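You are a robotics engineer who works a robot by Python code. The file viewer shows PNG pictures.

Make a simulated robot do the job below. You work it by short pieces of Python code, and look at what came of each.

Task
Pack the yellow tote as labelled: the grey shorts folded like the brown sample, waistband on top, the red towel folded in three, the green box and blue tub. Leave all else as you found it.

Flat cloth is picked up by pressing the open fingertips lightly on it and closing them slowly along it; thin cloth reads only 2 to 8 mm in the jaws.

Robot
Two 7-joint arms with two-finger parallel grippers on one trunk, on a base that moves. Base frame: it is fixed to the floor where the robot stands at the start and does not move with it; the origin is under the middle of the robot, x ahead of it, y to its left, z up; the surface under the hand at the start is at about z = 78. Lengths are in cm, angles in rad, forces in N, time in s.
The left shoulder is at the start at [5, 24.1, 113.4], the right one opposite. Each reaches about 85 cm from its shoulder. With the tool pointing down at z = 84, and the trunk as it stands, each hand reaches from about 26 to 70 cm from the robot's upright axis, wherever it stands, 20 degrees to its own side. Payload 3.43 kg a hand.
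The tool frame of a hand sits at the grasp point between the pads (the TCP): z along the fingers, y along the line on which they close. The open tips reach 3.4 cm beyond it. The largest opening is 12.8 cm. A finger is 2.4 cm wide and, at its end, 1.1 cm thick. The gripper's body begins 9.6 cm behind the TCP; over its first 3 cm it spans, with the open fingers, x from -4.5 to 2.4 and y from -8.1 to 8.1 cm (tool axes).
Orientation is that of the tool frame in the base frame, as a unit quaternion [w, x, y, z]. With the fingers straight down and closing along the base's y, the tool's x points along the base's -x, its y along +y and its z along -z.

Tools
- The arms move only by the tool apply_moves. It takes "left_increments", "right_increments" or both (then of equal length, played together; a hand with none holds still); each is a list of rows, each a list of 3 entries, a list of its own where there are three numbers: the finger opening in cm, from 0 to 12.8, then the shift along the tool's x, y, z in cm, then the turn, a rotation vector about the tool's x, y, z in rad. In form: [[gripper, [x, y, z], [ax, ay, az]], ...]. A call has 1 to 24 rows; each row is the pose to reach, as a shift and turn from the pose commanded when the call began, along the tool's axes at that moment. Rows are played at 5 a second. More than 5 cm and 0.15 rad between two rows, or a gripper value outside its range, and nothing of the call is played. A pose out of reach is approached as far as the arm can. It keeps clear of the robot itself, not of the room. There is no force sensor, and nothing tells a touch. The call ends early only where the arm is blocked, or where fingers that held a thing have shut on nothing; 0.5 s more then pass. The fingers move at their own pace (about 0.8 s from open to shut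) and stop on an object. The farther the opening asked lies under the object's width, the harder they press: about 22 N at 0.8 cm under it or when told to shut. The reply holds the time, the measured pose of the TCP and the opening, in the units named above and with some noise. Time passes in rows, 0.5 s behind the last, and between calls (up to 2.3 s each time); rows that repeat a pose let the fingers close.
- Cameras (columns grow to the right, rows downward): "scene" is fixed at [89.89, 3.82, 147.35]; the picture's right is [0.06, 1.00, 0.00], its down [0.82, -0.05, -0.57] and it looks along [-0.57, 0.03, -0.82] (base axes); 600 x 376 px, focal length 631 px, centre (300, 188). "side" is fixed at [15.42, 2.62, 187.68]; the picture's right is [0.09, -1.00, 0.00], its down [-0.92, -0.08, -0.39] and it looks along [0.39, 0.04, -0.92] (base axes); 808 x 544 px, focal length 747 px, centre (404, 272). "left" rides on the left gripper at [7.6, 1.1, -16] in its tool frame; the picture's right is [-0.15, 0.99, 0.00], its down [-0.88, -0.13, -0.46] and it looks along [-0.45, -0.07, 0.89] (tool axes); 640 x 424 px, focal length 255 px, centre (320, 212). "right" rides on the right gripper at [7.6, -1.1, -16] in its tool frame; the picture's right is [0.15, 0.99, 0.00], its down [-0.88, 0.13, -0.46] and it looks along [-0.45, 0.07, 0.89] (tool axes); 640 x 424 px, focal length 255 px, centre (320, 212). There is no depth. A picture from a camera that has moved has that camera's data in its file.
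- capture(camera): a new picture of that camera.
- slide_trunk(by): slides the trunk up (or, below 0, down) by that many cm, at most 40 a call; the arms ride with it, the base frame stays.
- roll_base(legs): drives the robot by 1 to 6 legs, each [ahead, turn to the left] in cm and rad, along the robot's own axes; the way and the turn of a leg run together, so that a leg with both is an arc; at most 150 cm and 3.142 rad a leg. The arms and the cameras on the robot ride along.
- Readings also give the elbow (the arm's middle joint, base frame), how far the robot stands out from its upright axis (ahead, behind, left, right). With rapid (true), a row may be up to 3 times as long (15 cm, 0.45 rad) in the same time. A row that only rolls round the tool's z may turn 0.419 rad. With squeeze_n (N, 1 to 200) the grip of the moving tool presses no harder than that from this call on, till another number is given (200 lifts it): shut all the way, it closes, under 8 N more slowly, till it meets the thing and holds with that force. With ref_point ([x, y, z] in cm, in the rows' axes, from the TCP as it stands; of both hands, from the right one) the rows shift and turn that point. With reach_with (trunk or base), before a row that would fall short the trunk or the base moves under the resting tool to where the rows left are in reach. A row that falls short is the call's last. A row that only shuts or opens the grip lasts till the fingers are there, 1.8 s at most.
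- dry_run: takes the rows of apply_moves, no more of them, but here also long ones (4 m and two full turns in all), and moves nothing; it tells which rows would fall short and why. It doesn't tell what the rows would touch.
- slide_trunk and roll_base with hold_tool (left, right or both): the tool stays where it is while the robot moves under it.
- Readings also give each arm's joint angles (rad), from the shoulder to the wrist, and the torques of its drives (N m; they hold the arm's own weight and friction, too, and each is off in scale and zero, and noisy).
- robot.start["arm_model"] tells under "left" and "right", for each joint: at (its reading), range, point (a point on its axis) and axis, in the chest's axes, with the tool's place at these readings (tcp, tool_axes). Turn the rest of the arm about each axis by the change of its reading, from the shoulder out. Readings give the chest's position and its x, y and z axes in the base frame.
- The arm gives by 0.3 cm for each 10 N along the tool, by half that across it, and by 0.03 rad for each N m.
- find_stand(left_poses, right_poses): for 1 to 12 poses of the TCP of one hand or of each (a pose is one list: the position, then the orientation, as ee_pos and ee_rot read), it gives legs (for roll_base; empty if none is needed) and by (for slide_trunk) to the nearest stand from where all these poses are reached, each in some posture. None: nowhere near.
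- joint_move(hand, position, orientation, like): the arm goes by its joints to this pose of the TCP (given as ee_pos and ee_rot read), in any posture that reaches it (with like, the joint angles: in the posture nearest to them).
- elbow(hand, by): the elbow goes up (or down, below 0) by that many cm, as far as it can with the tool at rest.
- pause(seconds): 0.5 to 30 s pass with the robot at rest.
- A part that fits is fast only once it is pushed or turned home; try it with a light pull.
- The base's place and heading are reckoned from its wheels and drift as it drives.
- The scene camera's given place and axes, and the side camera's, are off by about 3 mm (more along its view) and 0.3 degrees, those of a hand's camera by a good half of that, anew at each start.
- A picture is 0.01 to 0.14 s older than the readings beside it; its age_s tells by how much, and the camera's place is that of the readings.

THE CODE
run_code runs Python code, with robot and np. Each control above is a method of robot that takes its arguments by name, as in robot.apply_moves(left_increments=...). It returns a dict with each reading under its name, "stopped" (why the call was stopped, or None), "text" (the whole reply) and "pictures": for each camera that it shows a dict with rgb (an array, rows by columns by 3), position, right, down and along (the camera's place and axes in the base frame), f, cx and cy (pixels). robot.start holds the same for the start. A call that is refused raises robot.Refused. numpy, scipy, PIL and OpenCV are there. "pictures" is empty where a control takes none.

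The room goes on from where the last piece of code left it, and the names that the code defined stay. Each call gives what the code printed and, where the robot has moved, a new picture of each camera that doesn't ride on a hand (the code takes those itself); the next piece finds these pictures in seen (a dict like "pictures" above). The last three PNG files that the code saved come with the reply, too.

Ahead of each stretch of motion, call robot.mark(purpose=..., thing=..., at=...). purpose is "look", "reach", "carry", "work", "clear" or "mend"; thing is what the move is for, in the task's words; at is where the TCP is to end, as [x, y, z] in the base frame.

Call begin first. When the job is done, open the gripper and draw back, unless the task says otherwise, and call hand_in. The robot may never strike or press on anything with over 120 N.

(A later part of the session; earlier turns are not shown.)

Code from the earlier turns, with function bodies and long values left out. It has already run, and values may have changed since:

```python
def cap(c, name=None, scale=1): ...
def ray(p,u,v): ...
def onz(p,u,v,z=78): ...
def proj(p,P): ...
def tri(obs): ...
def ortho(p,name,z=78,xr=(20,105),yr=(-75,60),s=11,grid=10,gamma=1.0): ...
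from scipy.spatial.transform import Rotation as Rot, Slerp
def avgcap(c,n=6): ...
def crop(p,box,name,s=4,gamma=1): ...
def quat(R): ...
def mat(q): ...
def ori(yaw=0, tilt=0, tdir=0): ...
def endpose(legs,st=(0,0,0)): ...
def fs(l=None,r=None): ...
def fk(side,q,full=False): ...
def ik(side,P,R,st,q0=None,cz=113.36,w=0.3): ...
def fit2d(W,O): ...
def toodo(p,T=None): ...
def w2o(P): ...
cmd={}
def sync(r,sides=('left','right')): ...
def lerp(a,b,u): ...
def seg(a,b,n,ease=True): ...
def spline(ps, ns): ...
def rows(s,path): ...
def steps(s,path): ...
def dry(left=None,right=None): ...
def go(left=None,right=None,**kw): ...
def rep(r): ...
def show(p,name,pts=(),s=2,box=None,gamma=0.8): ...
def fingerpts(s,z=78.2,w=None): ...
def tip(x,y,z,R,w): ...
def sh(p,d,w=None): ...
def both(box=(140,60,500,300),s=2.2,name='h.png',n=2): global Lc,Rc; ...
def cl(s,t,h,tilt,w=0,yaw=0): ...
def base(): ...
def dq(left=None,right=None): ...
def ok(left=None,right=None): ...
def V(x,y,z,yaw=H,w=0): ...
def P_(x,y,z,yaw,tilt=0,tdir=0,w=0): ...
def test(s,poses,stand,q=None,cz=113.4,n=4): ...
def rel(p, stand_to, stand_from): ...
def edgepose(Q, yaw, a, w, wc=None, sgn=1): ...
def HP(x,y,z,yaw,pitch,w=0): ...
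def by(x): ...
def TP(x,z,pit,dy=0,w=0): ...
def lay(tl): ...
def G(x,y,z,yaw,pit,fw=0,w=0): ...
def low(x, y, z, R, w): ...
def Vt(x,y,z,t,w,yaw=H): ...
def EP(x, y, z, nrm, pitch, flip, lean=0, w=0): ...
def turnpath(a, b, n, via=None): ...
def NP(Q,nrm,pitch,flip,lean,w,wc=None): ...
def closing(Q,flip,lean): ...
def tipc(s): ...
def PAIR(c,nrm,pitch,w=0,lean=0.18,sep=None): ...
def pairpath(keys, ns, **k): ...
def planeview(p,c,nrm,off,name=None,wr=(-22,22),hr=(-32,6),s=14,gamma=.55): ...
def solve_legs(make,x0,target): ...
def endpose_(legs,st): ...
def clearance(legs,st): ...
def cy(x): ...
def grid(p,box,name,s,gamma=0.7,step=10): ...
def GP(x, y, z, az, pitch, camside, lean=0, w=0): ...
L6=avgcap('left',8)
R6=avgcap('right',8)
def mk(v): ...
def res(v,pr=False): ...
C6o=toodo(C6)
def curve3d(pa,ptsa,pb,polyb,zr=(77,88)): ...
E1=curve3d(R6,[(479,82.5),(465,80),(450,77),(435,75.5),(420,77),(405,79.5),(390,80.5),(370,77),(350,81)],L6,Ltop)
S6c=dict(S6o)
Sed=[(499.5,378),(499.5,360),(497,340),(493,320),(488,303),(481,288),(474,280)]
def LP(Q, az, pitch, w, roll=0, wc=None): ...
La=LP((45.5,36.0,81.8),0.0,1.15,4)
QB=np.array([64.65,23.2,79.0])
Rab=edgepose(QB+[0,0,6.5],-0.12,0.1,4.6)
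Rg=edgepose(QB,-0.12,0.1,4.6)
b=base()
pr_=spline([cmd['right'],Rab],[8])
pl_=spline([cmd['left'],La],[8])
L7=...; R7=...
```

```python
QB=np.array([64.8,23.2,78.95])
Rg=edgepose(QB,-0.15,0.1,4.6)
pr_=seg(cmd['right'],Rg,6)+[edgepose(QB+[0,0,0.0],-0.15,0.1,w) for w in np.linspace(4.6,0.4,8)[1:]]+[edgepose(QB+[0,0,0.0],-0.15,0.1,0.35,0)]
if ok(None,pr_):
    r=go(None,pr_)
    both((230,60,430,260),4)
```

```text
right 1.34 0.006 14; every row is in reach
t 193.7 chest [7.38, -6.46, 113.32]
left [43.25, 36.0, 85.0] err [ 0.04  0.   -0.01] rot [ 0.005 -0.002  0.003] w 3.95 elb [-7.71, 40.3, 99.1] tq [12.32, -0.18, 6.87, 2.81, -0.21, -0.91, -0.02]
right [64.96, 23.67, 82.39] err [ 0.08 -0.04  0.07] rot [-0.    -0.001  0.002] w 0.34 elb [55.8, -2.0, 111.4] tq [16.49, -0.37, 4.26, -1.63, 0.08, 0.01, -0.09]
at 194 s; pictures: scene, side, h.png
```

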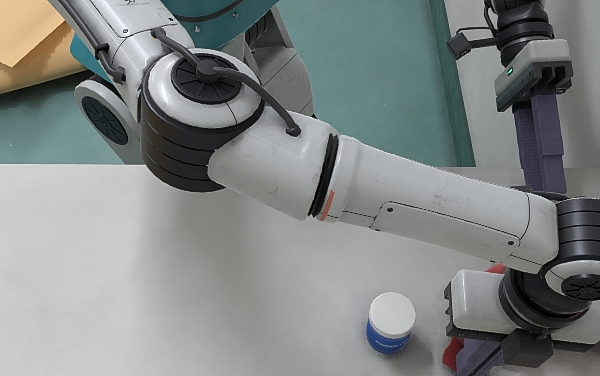

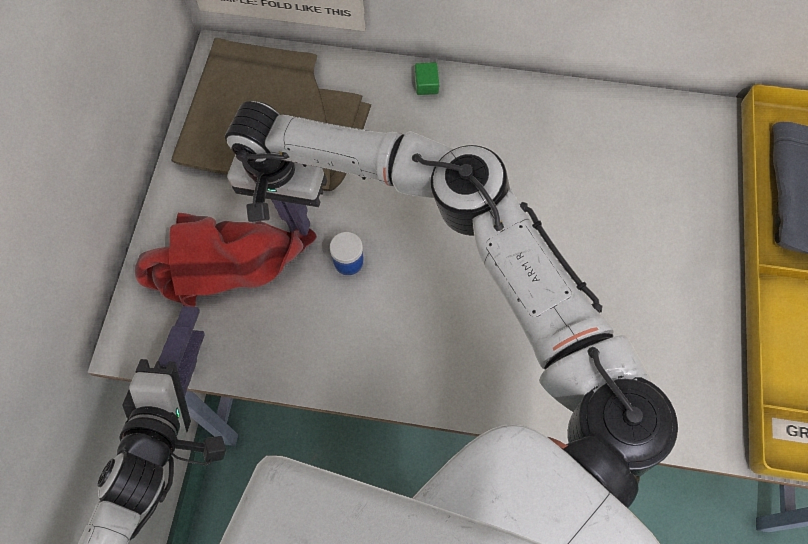

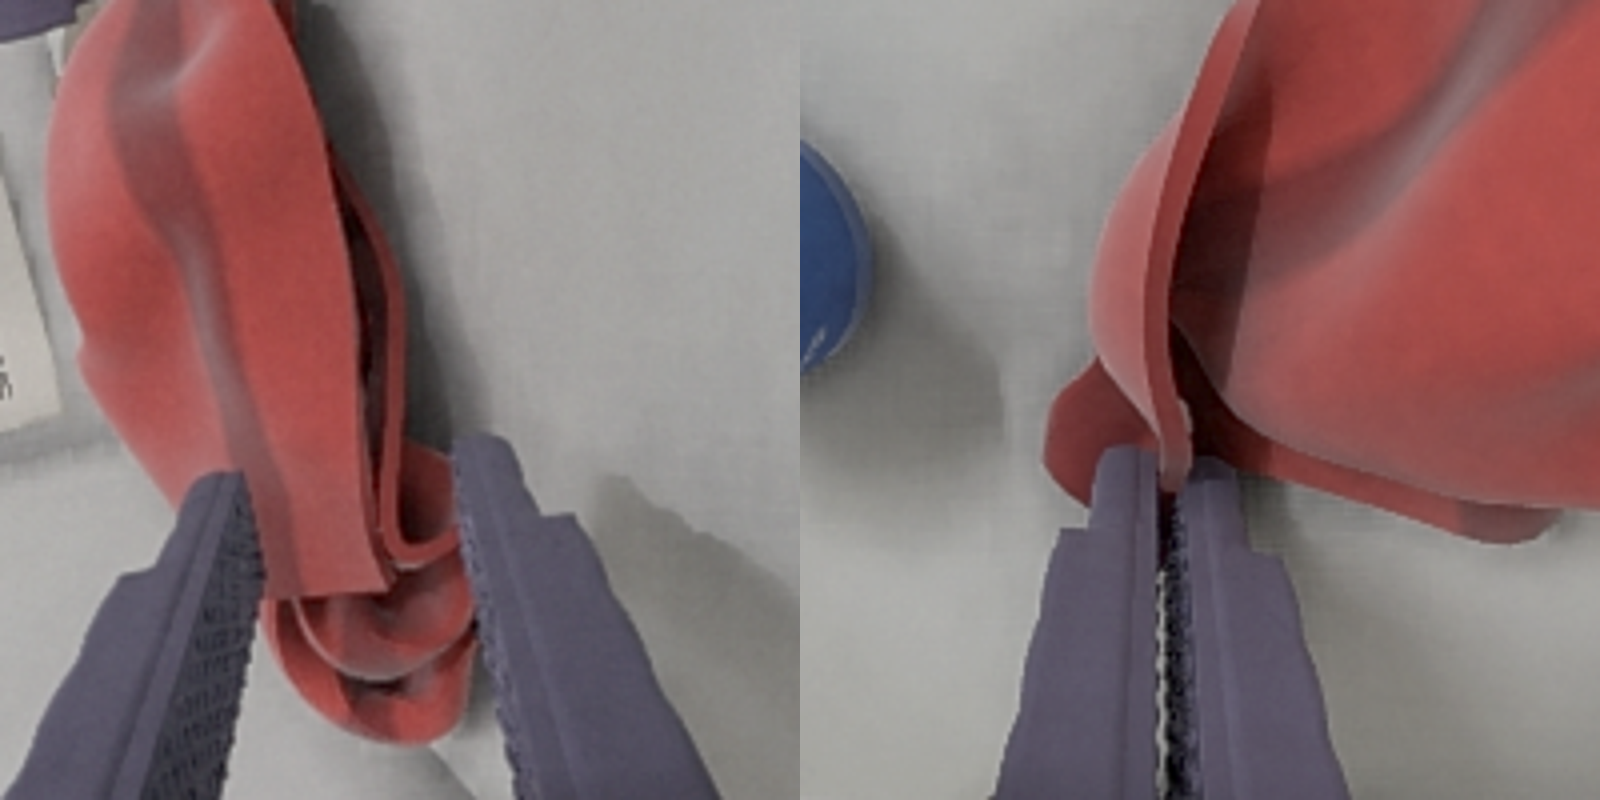

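```python
R1_=P_(62.5,23.8,86,-0.35,0.05,0.3,0); R2_=P_(57,23.5,94,-0.85,0.2,0.7,0)
pr_=spline([cmd['right'],R1_,R2_],[4,6])
if ok(None,pr_):
    robot.mark(purpose='work',thing='red towel',at=np.round(R2_[0],1).tolist())
    r=go(None,pr_)
    L8=avgcap('left',6);R8=avgcap('right',6);C8=toodo(avgcap('side',4))
    grid(L8,(200,0,400,260),'l.png',4); grid(R8,(150,0,500,240),'r.png',4)
```

```text
right 1.99 0.087 10; every row is in reach
t 198.7 chest [7.41, -6.43, 113.33]
left [43.27, 36.02, 84.98] err [ 0.06  0.02 -0.03] rot [ 0.005 -0.002  0.003] w 3.95 elb [-7.71, 40.3, 99.1] tq [12.65, -0.07, 7.11, 2.92, -0.25, -0.82, 0.02]
right [56.53, 23.07, 97.31] err [ 0.05  0.01 -0.02] rot [-0.001 -0.001 -0.004] w 0.31 elb [58.4, -9.5, 119.9] tq [14.41, -1.16, 6.05, -1.59, -0.23, -0.25, 0.12]
at 199 s; pictures: scene, side, l.png, r.png
```

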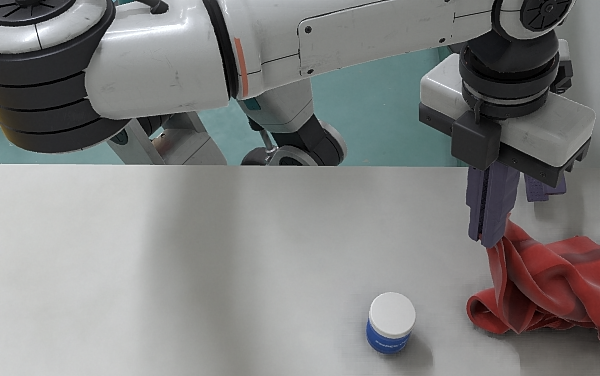

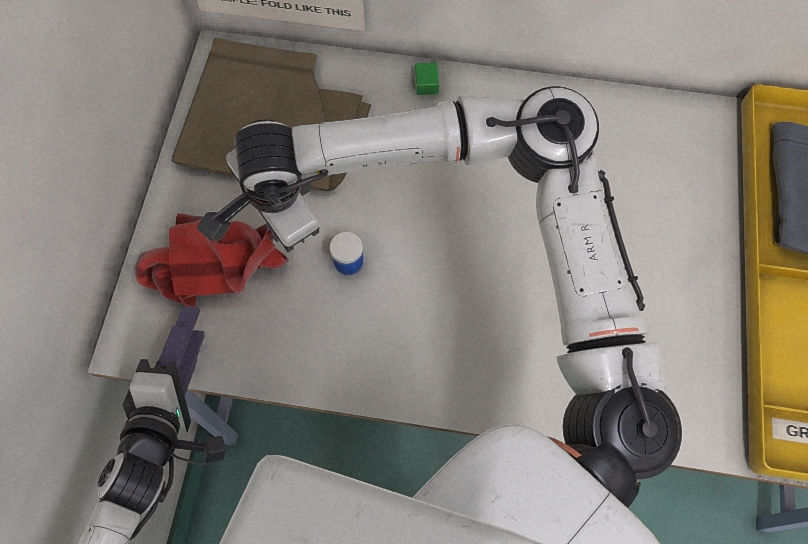

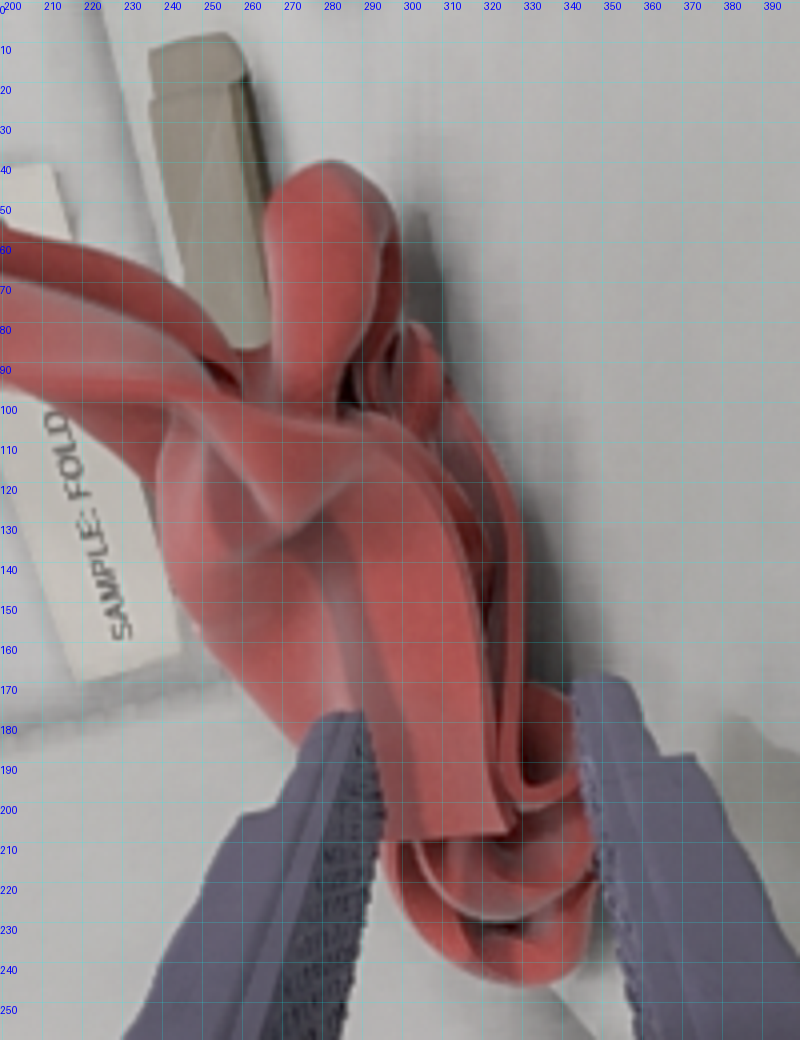

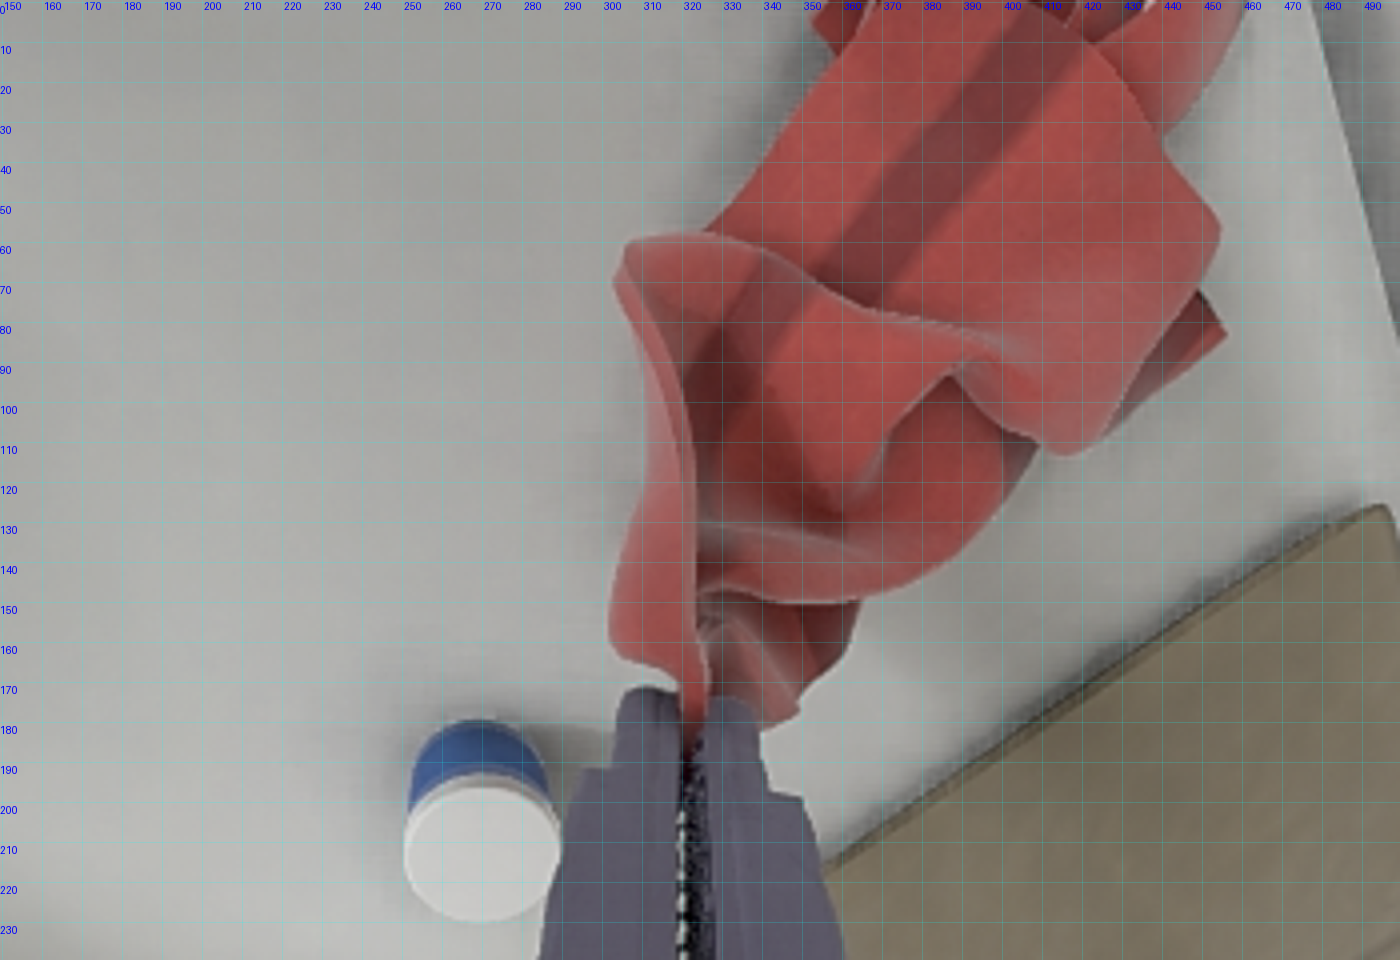

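```python
R3_=P_(55.5,25.5,97.8,-0.95,0.25,0.7,0)
pr_=seg(cmd['right'],R3_,5)
if ok(None,pr_):
    r=go(None,pr_)
    L8=avgcap('left',6);R8=avgcap('right',6);C8=toodo(avgcap('side',4))
    grid(L8,(200,60,400,260),'l.png',5); grid(R8,(250,0,500,200),'r.png',4); grid(C8,(120,190,320,400),'c.png',5)
```

```text
right 1.12 0.028 5; every row is in reach
t 200.3 chest [7.4, -6.45, 113.33]
left [43.24, 35.99, 85.02] err [ 0.03 -0.01  0.01] rot [ 0.005 -0.002  0.003] w 3.95 elb [-7.71, 40.3, 99.1] tq [12.75, -0.43, 6.88, 2.77, -0.16, -0.88, 0.05]
right [54.88, 24.98, 101.1] err [0.02 0.02 0.01] rot [ 0.005  0.    -0.   ] w 0.31 elb [57.5, -8.0, 121.7] tq [14.34, -1.87, 5.93, -1.98, -0.2, 0.0, 0.06]
at 200 s; pictures: scene, side, l.png, r.png, c.png
```

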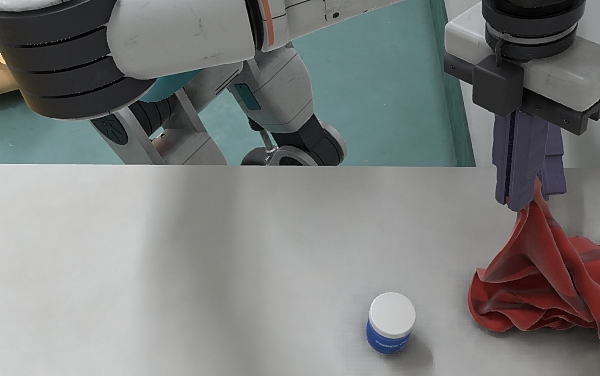

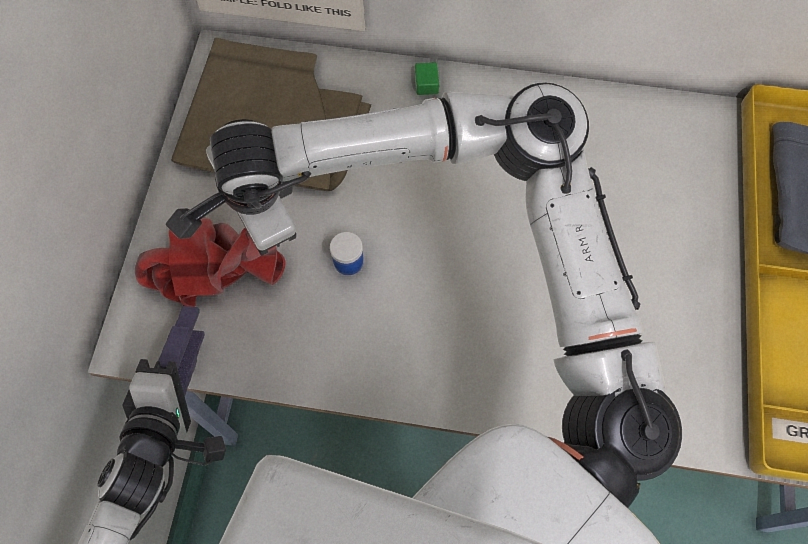

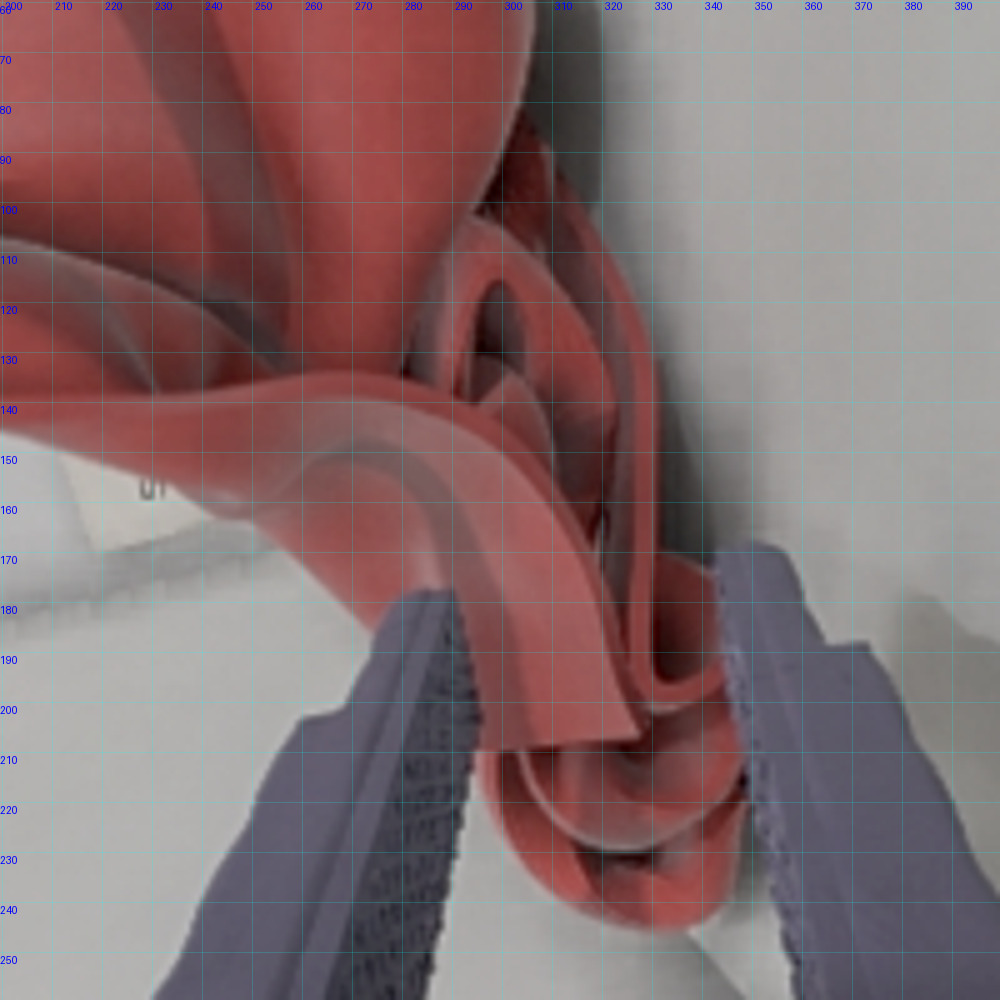

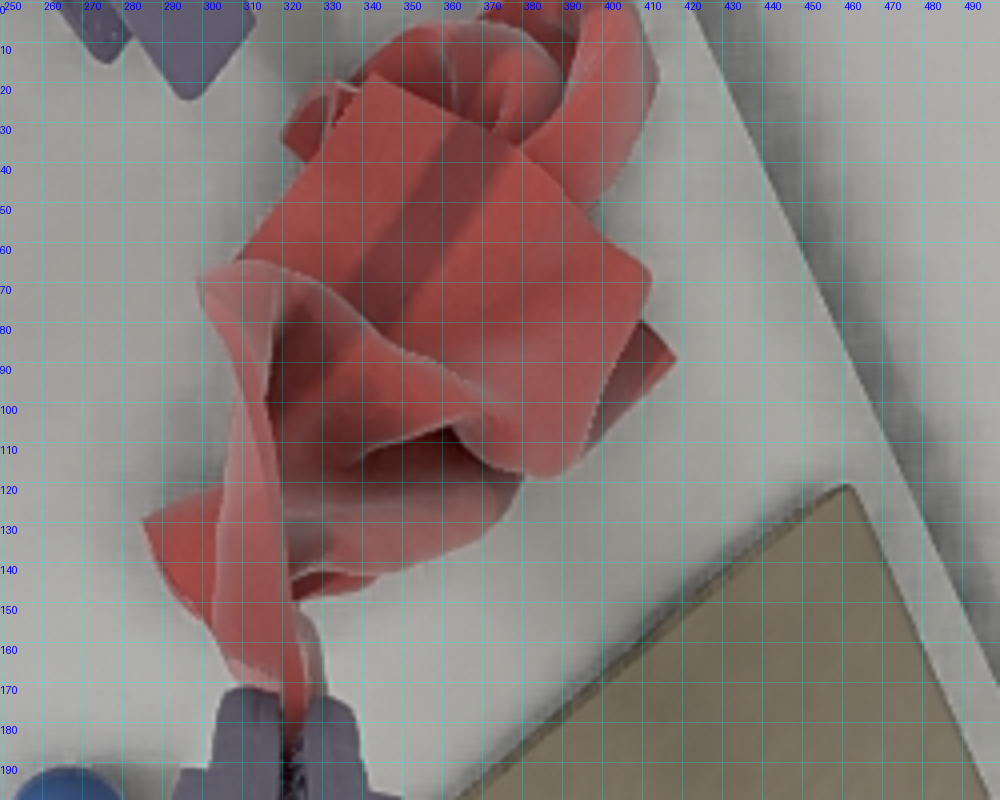

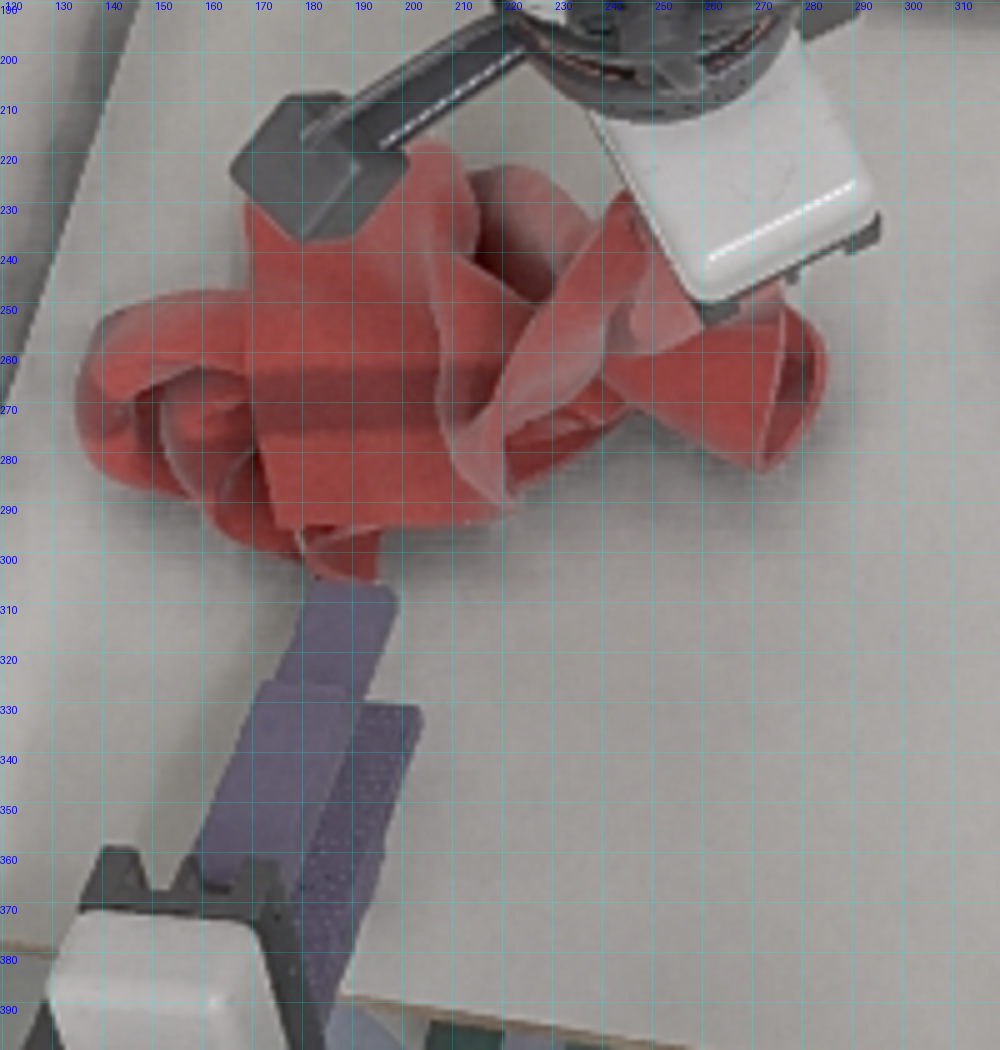

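```python
Le=[(326.5,207.5),(322,195),(318.5,182),(313.5,169),(307,158),(298,148.5),(286,142),(270,139)]
E=curve3d(C8,[(174.5,294.5),(185,294.5),(195,294.5),(205,294),(213,294),(219,292)],L8,Le)
E=curve3d(R8,[(342.5,17),(335,27),(326,39),(317,51),(308,63),(299,68)],L8,Le)
print('2nd')
for v,u in((190,325.5),(175,326),(160,326),(145,326)):
    o,d=ray(L8,u,v); print(v,[np.round(o+d*(x-o[0])/d[0],2) for x in(51,51.5,52.5)])
print('3rd')
for v,u in((160,312),(145,308),(170,319)):
    o,d=ray(L8,u,v); print(v,[np.round(o+d*(x-o[0])/d[0],2) for x in(53,54,55)])
print('stripe',tri([(L8,305.5,209),(R8,364,28.5),(C8,171.5,276.5)]))
```

```text
(174.5, 294.5) [50.64 40.09 81.69] [326.3 206.8] 0.02
(185, 294.5) [50.66 38.41 81.96] [321.4 192.7] 0.08
(195, 294.5) [50.72 36.84 82.13] [317.2 178.6] 0.09
(205, 294) [50.76 35.21 82.57] [310.3 163.6] 0.1
(213, 294) [50.57 33.76 83.37] [300.4 151. ] 0.04
(219, 292) [50.32 32.41 85.11] [279.8 140.8] 0.11
(342.5, 17) [50.66 40.35 81.69] [326.5 207.5] 1.43
(335, 27) [50.68 38.98 81.88] [322.9 197.6] 0.08
(326, 39) [50.72 37.34 82.05] [318.8 183.1] 0.02
(317, 51) [50.73 35.64 82.4 ] [312.7 167.6] 0.04
(308, 63) [50.68 33.85 83.29] [301.  151.7] 0.11
(299, 68) [50.09 32.52 84.8 ] [284.  141.6] 0.07
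2nd
190 [array([51.  , 38.4 , 81.34]), array([51.5 , 38.62, 81.14]), array([52.5 , 39.06, 80.74])]
175 [array([51.  , 36.84, 81.04]), array([51.5 , 37.03, 80.83]), array([52.5 , 37.4 , 80.42])]
160 [array([51.  , 35.34, 80.8 ]), array([51.5 , 35.5 , 80.59]), array([52.5 , 35.81, 80.17])]
145 [array([51.  , 33.92, 80.58]), array([51.5 , 34.04, 80.36]), array([52.5 , 34.28, 79.93])]
3rd
160 [array([53.  , 35.56, 81.53]), array([54.  , 35.85, 81.17]), array([55.  , 36.14, 80.81])]
145 [array([53.  , 33.95, 81.68]), array([54.  , 34.18, 81.33]), array([55.  , 34.4 , 80.98])]
170 [array([53.  , 36.82, 80.93]), array([54.  , 37.16, 80.55]), array([55.  , 37.5 , 80.16])]
stripe (array([52.9714069 , 40.74418525, 83.26748131]), [array([0., 0.]), array([-1.4,  1. ]), array([-1.2, -0.4])])
at 200 s; pictures: none, as the robot has not moved
```

```python
k=[cmd['left'],LP((49.8,35.4,81.55),0.02,1.15,4),LP((52.0,35.7,81.75),0.02,1.15,4),LP((52.6,36.9,82.6),0.04,1.15,3.6),LP((53.2,38.2,83.0),0.06,1.15,3.0)]
pl_=spline(k,[4,3,3,3])
if ok(pl_,None):
    robot.mark(purpose='reach',thing='red towel',at=np.round(k[-1][0],1).tolist())
    r=go(pl_,None)
    L8=avgcap('left',4);R8=avgcap('right',4)
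    grid(L8,(220,60,420,260),'l.png',5); grid(R8,(250,0,450,150),'r.png',5)
```

```text
left 1.26 0.007 13; every row is in reach
t 203.3 chest [7.4, -6.44, 113.33]
left [50.73, 38.02, 85.7] err [ 0.02 -0.03 -0.06] rot [ 0.003 -0.    -0.004] w 3.15 elb [-0.6, 39.0, 98.7] tq [14.25, -2.08, 7.09, 2.9, -0.15, -0.99, 0.0]
right [54.88, 24.98, 101.09] err [ 0.02  0.02 -0.  ] rot [ 0.002 -0.001  0.002] w 0.31 elb [57.5, -8.0, 121.7] tq [14.56, -0.38, 5.56, -2.32, -0.31, -0.13, 0.04]
at 204 s; pictures: scene, side, l.png, r.png
```

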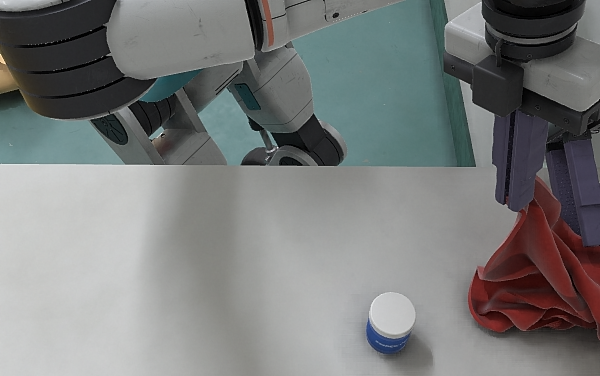

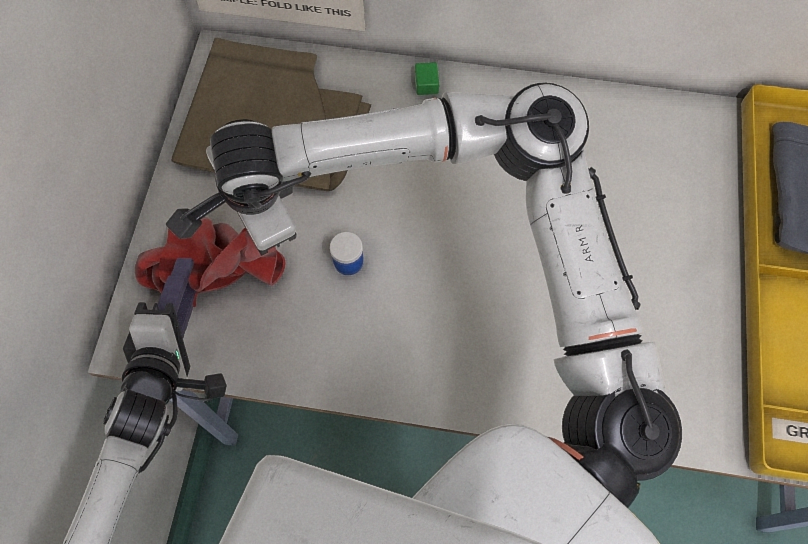

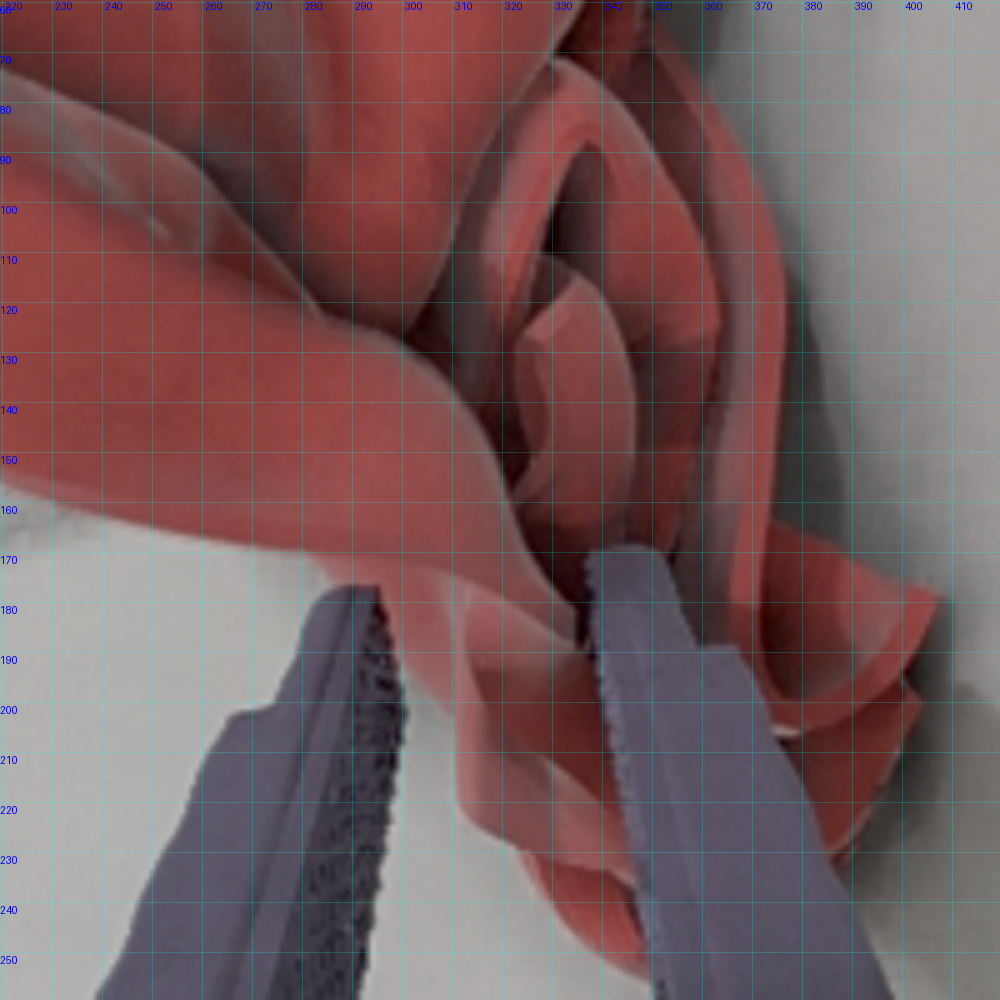

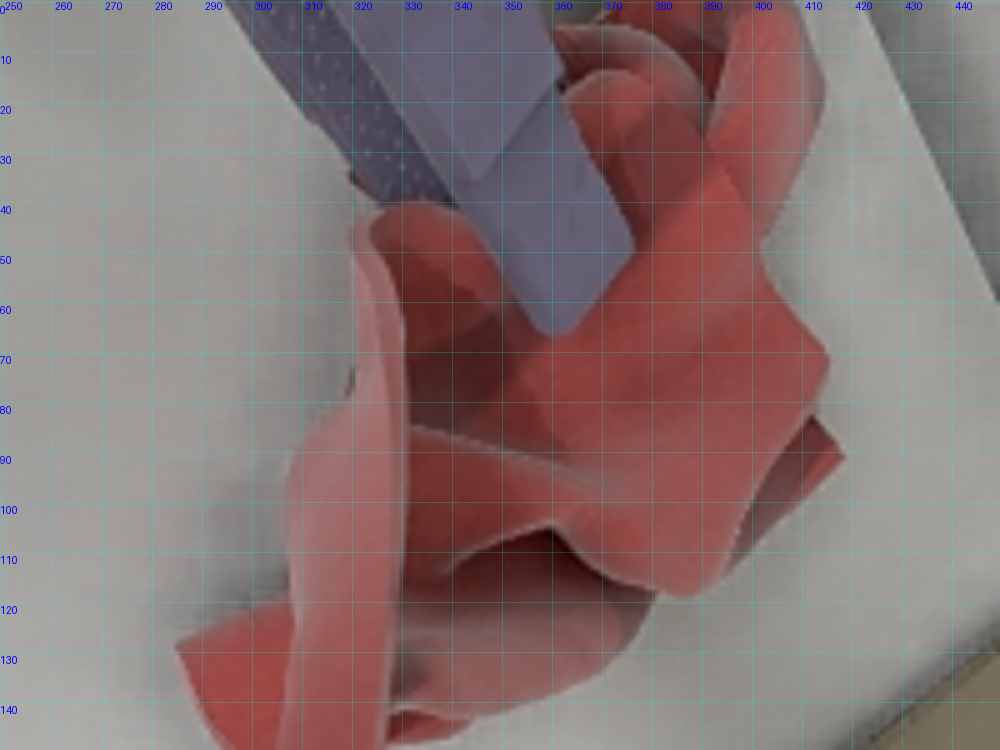

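```python
L8=avgcap('left',10);R8=avgcap('right',10);C8=toodo(avgcap('side',8));S8=toodo(avgcap('scene',4))
grid(L8,(260,110,390,250),'l.png',8,0.55); grid(R8,(300,0,430,110),'r.png',9,0.6); grid(C8,(130,210,260,320),'c.png',9,0.6)
P,R,w=cmd['left']; up=R[:,1]*np.sign(R[2,1])
for sx in(1,-1):
    T=P+3.4*R[:,2]-up*w/2+sx*1.2*R[:,0]; print(np.round(T,1),np.round(proj(L8,T)),np.round(proj(R8,T)),np.round(proj(C8,T)))
```

```text
[53.3 37.  83. ] [336. 172.] [341.  59.] [196. 277.]
[53.1 39.4 83. ] [340. 200.] [354.  41.] [180. 276.]
at 204 s; pictures: l.png, r.png, c.png
```

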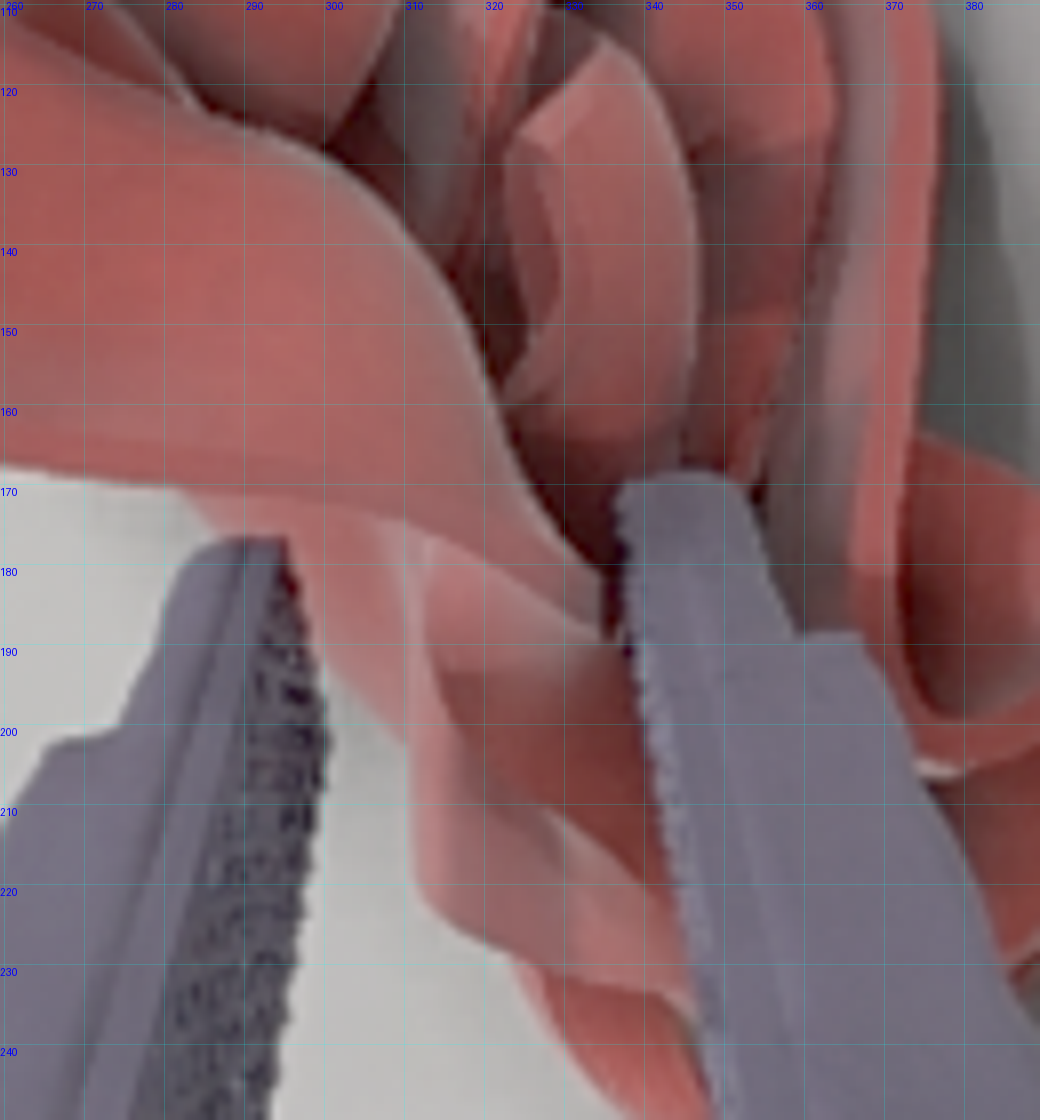

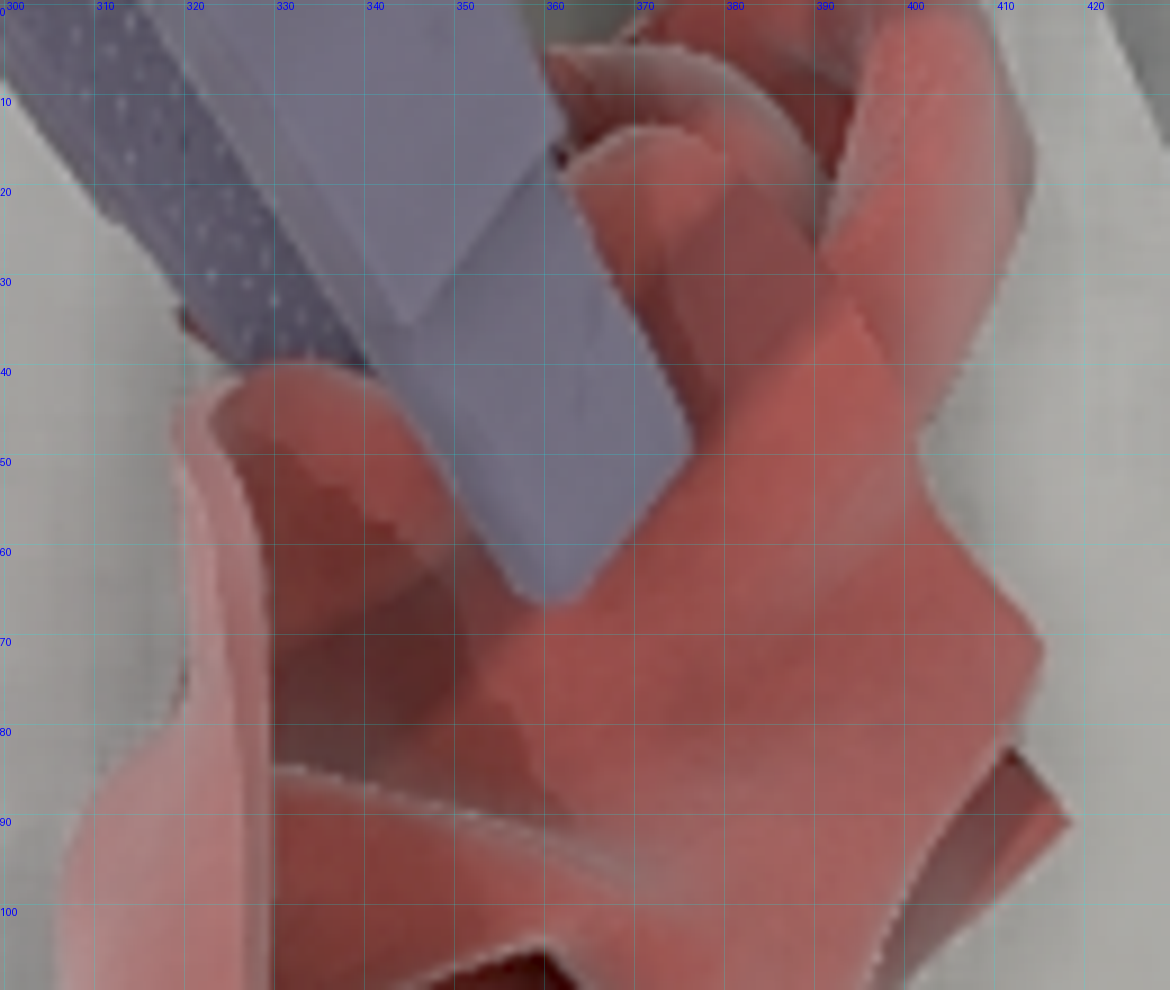

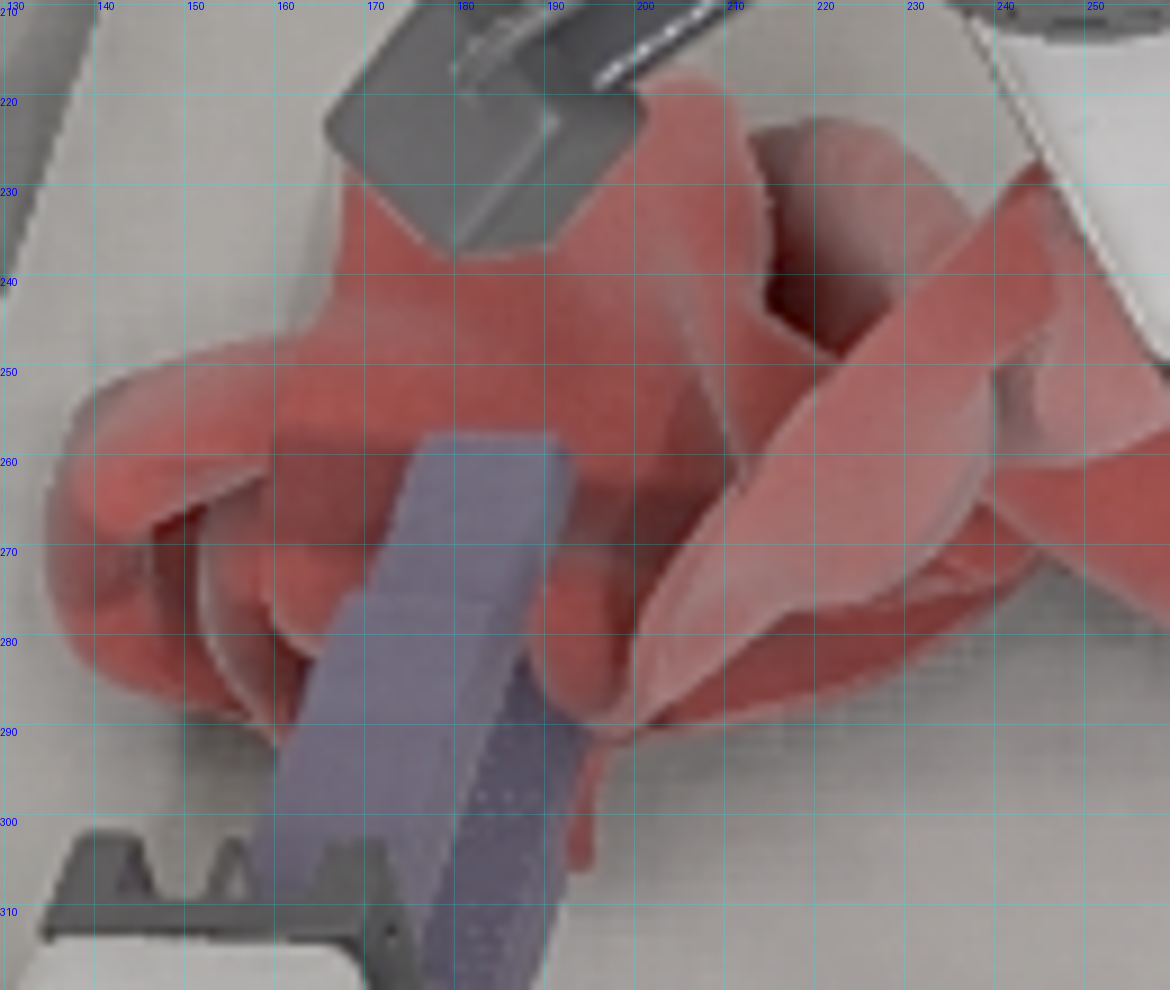

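```python
pl_=[LP((53.2+0.1*i,38.2-0.08*i,83.0+0.08*i),0.06,1.15,w) for i,w in enumerate(np.linspace(3.0,0.4,6))][1:]+[LP((53.7,37.8,83.4),0.06,1.15,0.35,0,0)]
if ok(pl_,None):
    r=go(pl_,None)
    L8=avgcap('left',6);R8=avgcap('right',6)
    grid(L8,(240,90,400,260),'l.png',6,0.55); grid(R8,(300,0,430,110),'r.png',9,0.6)
```

```text
left 0.18 0.0 6; every row is in reach
t 205.6 chest [7.4, -6.44, 113.33]
left [50.7, 37.63, 84.95] err [0.03 0.01 0.  ] rot [ 0.003 -0.    -0.004] w 0.44 elb [-0.6, 38.7, 98.0] tq [14.27, -1.43, 7.03, 3.09, -0.22, -1.02, 0.09]
right [54.88, 24.98, 101.09] err [ 0.02  0.02 -0.  ] rot [ 0.002 -0.001  0.002] w 0.31 elb [57.5, -8.0, 121.7] tq [14.68, -0.57, 5.74, -2.35, -0.33, -0.14, 0.09]
at 206 s; pictures: scene, side, l.png, r.png
```

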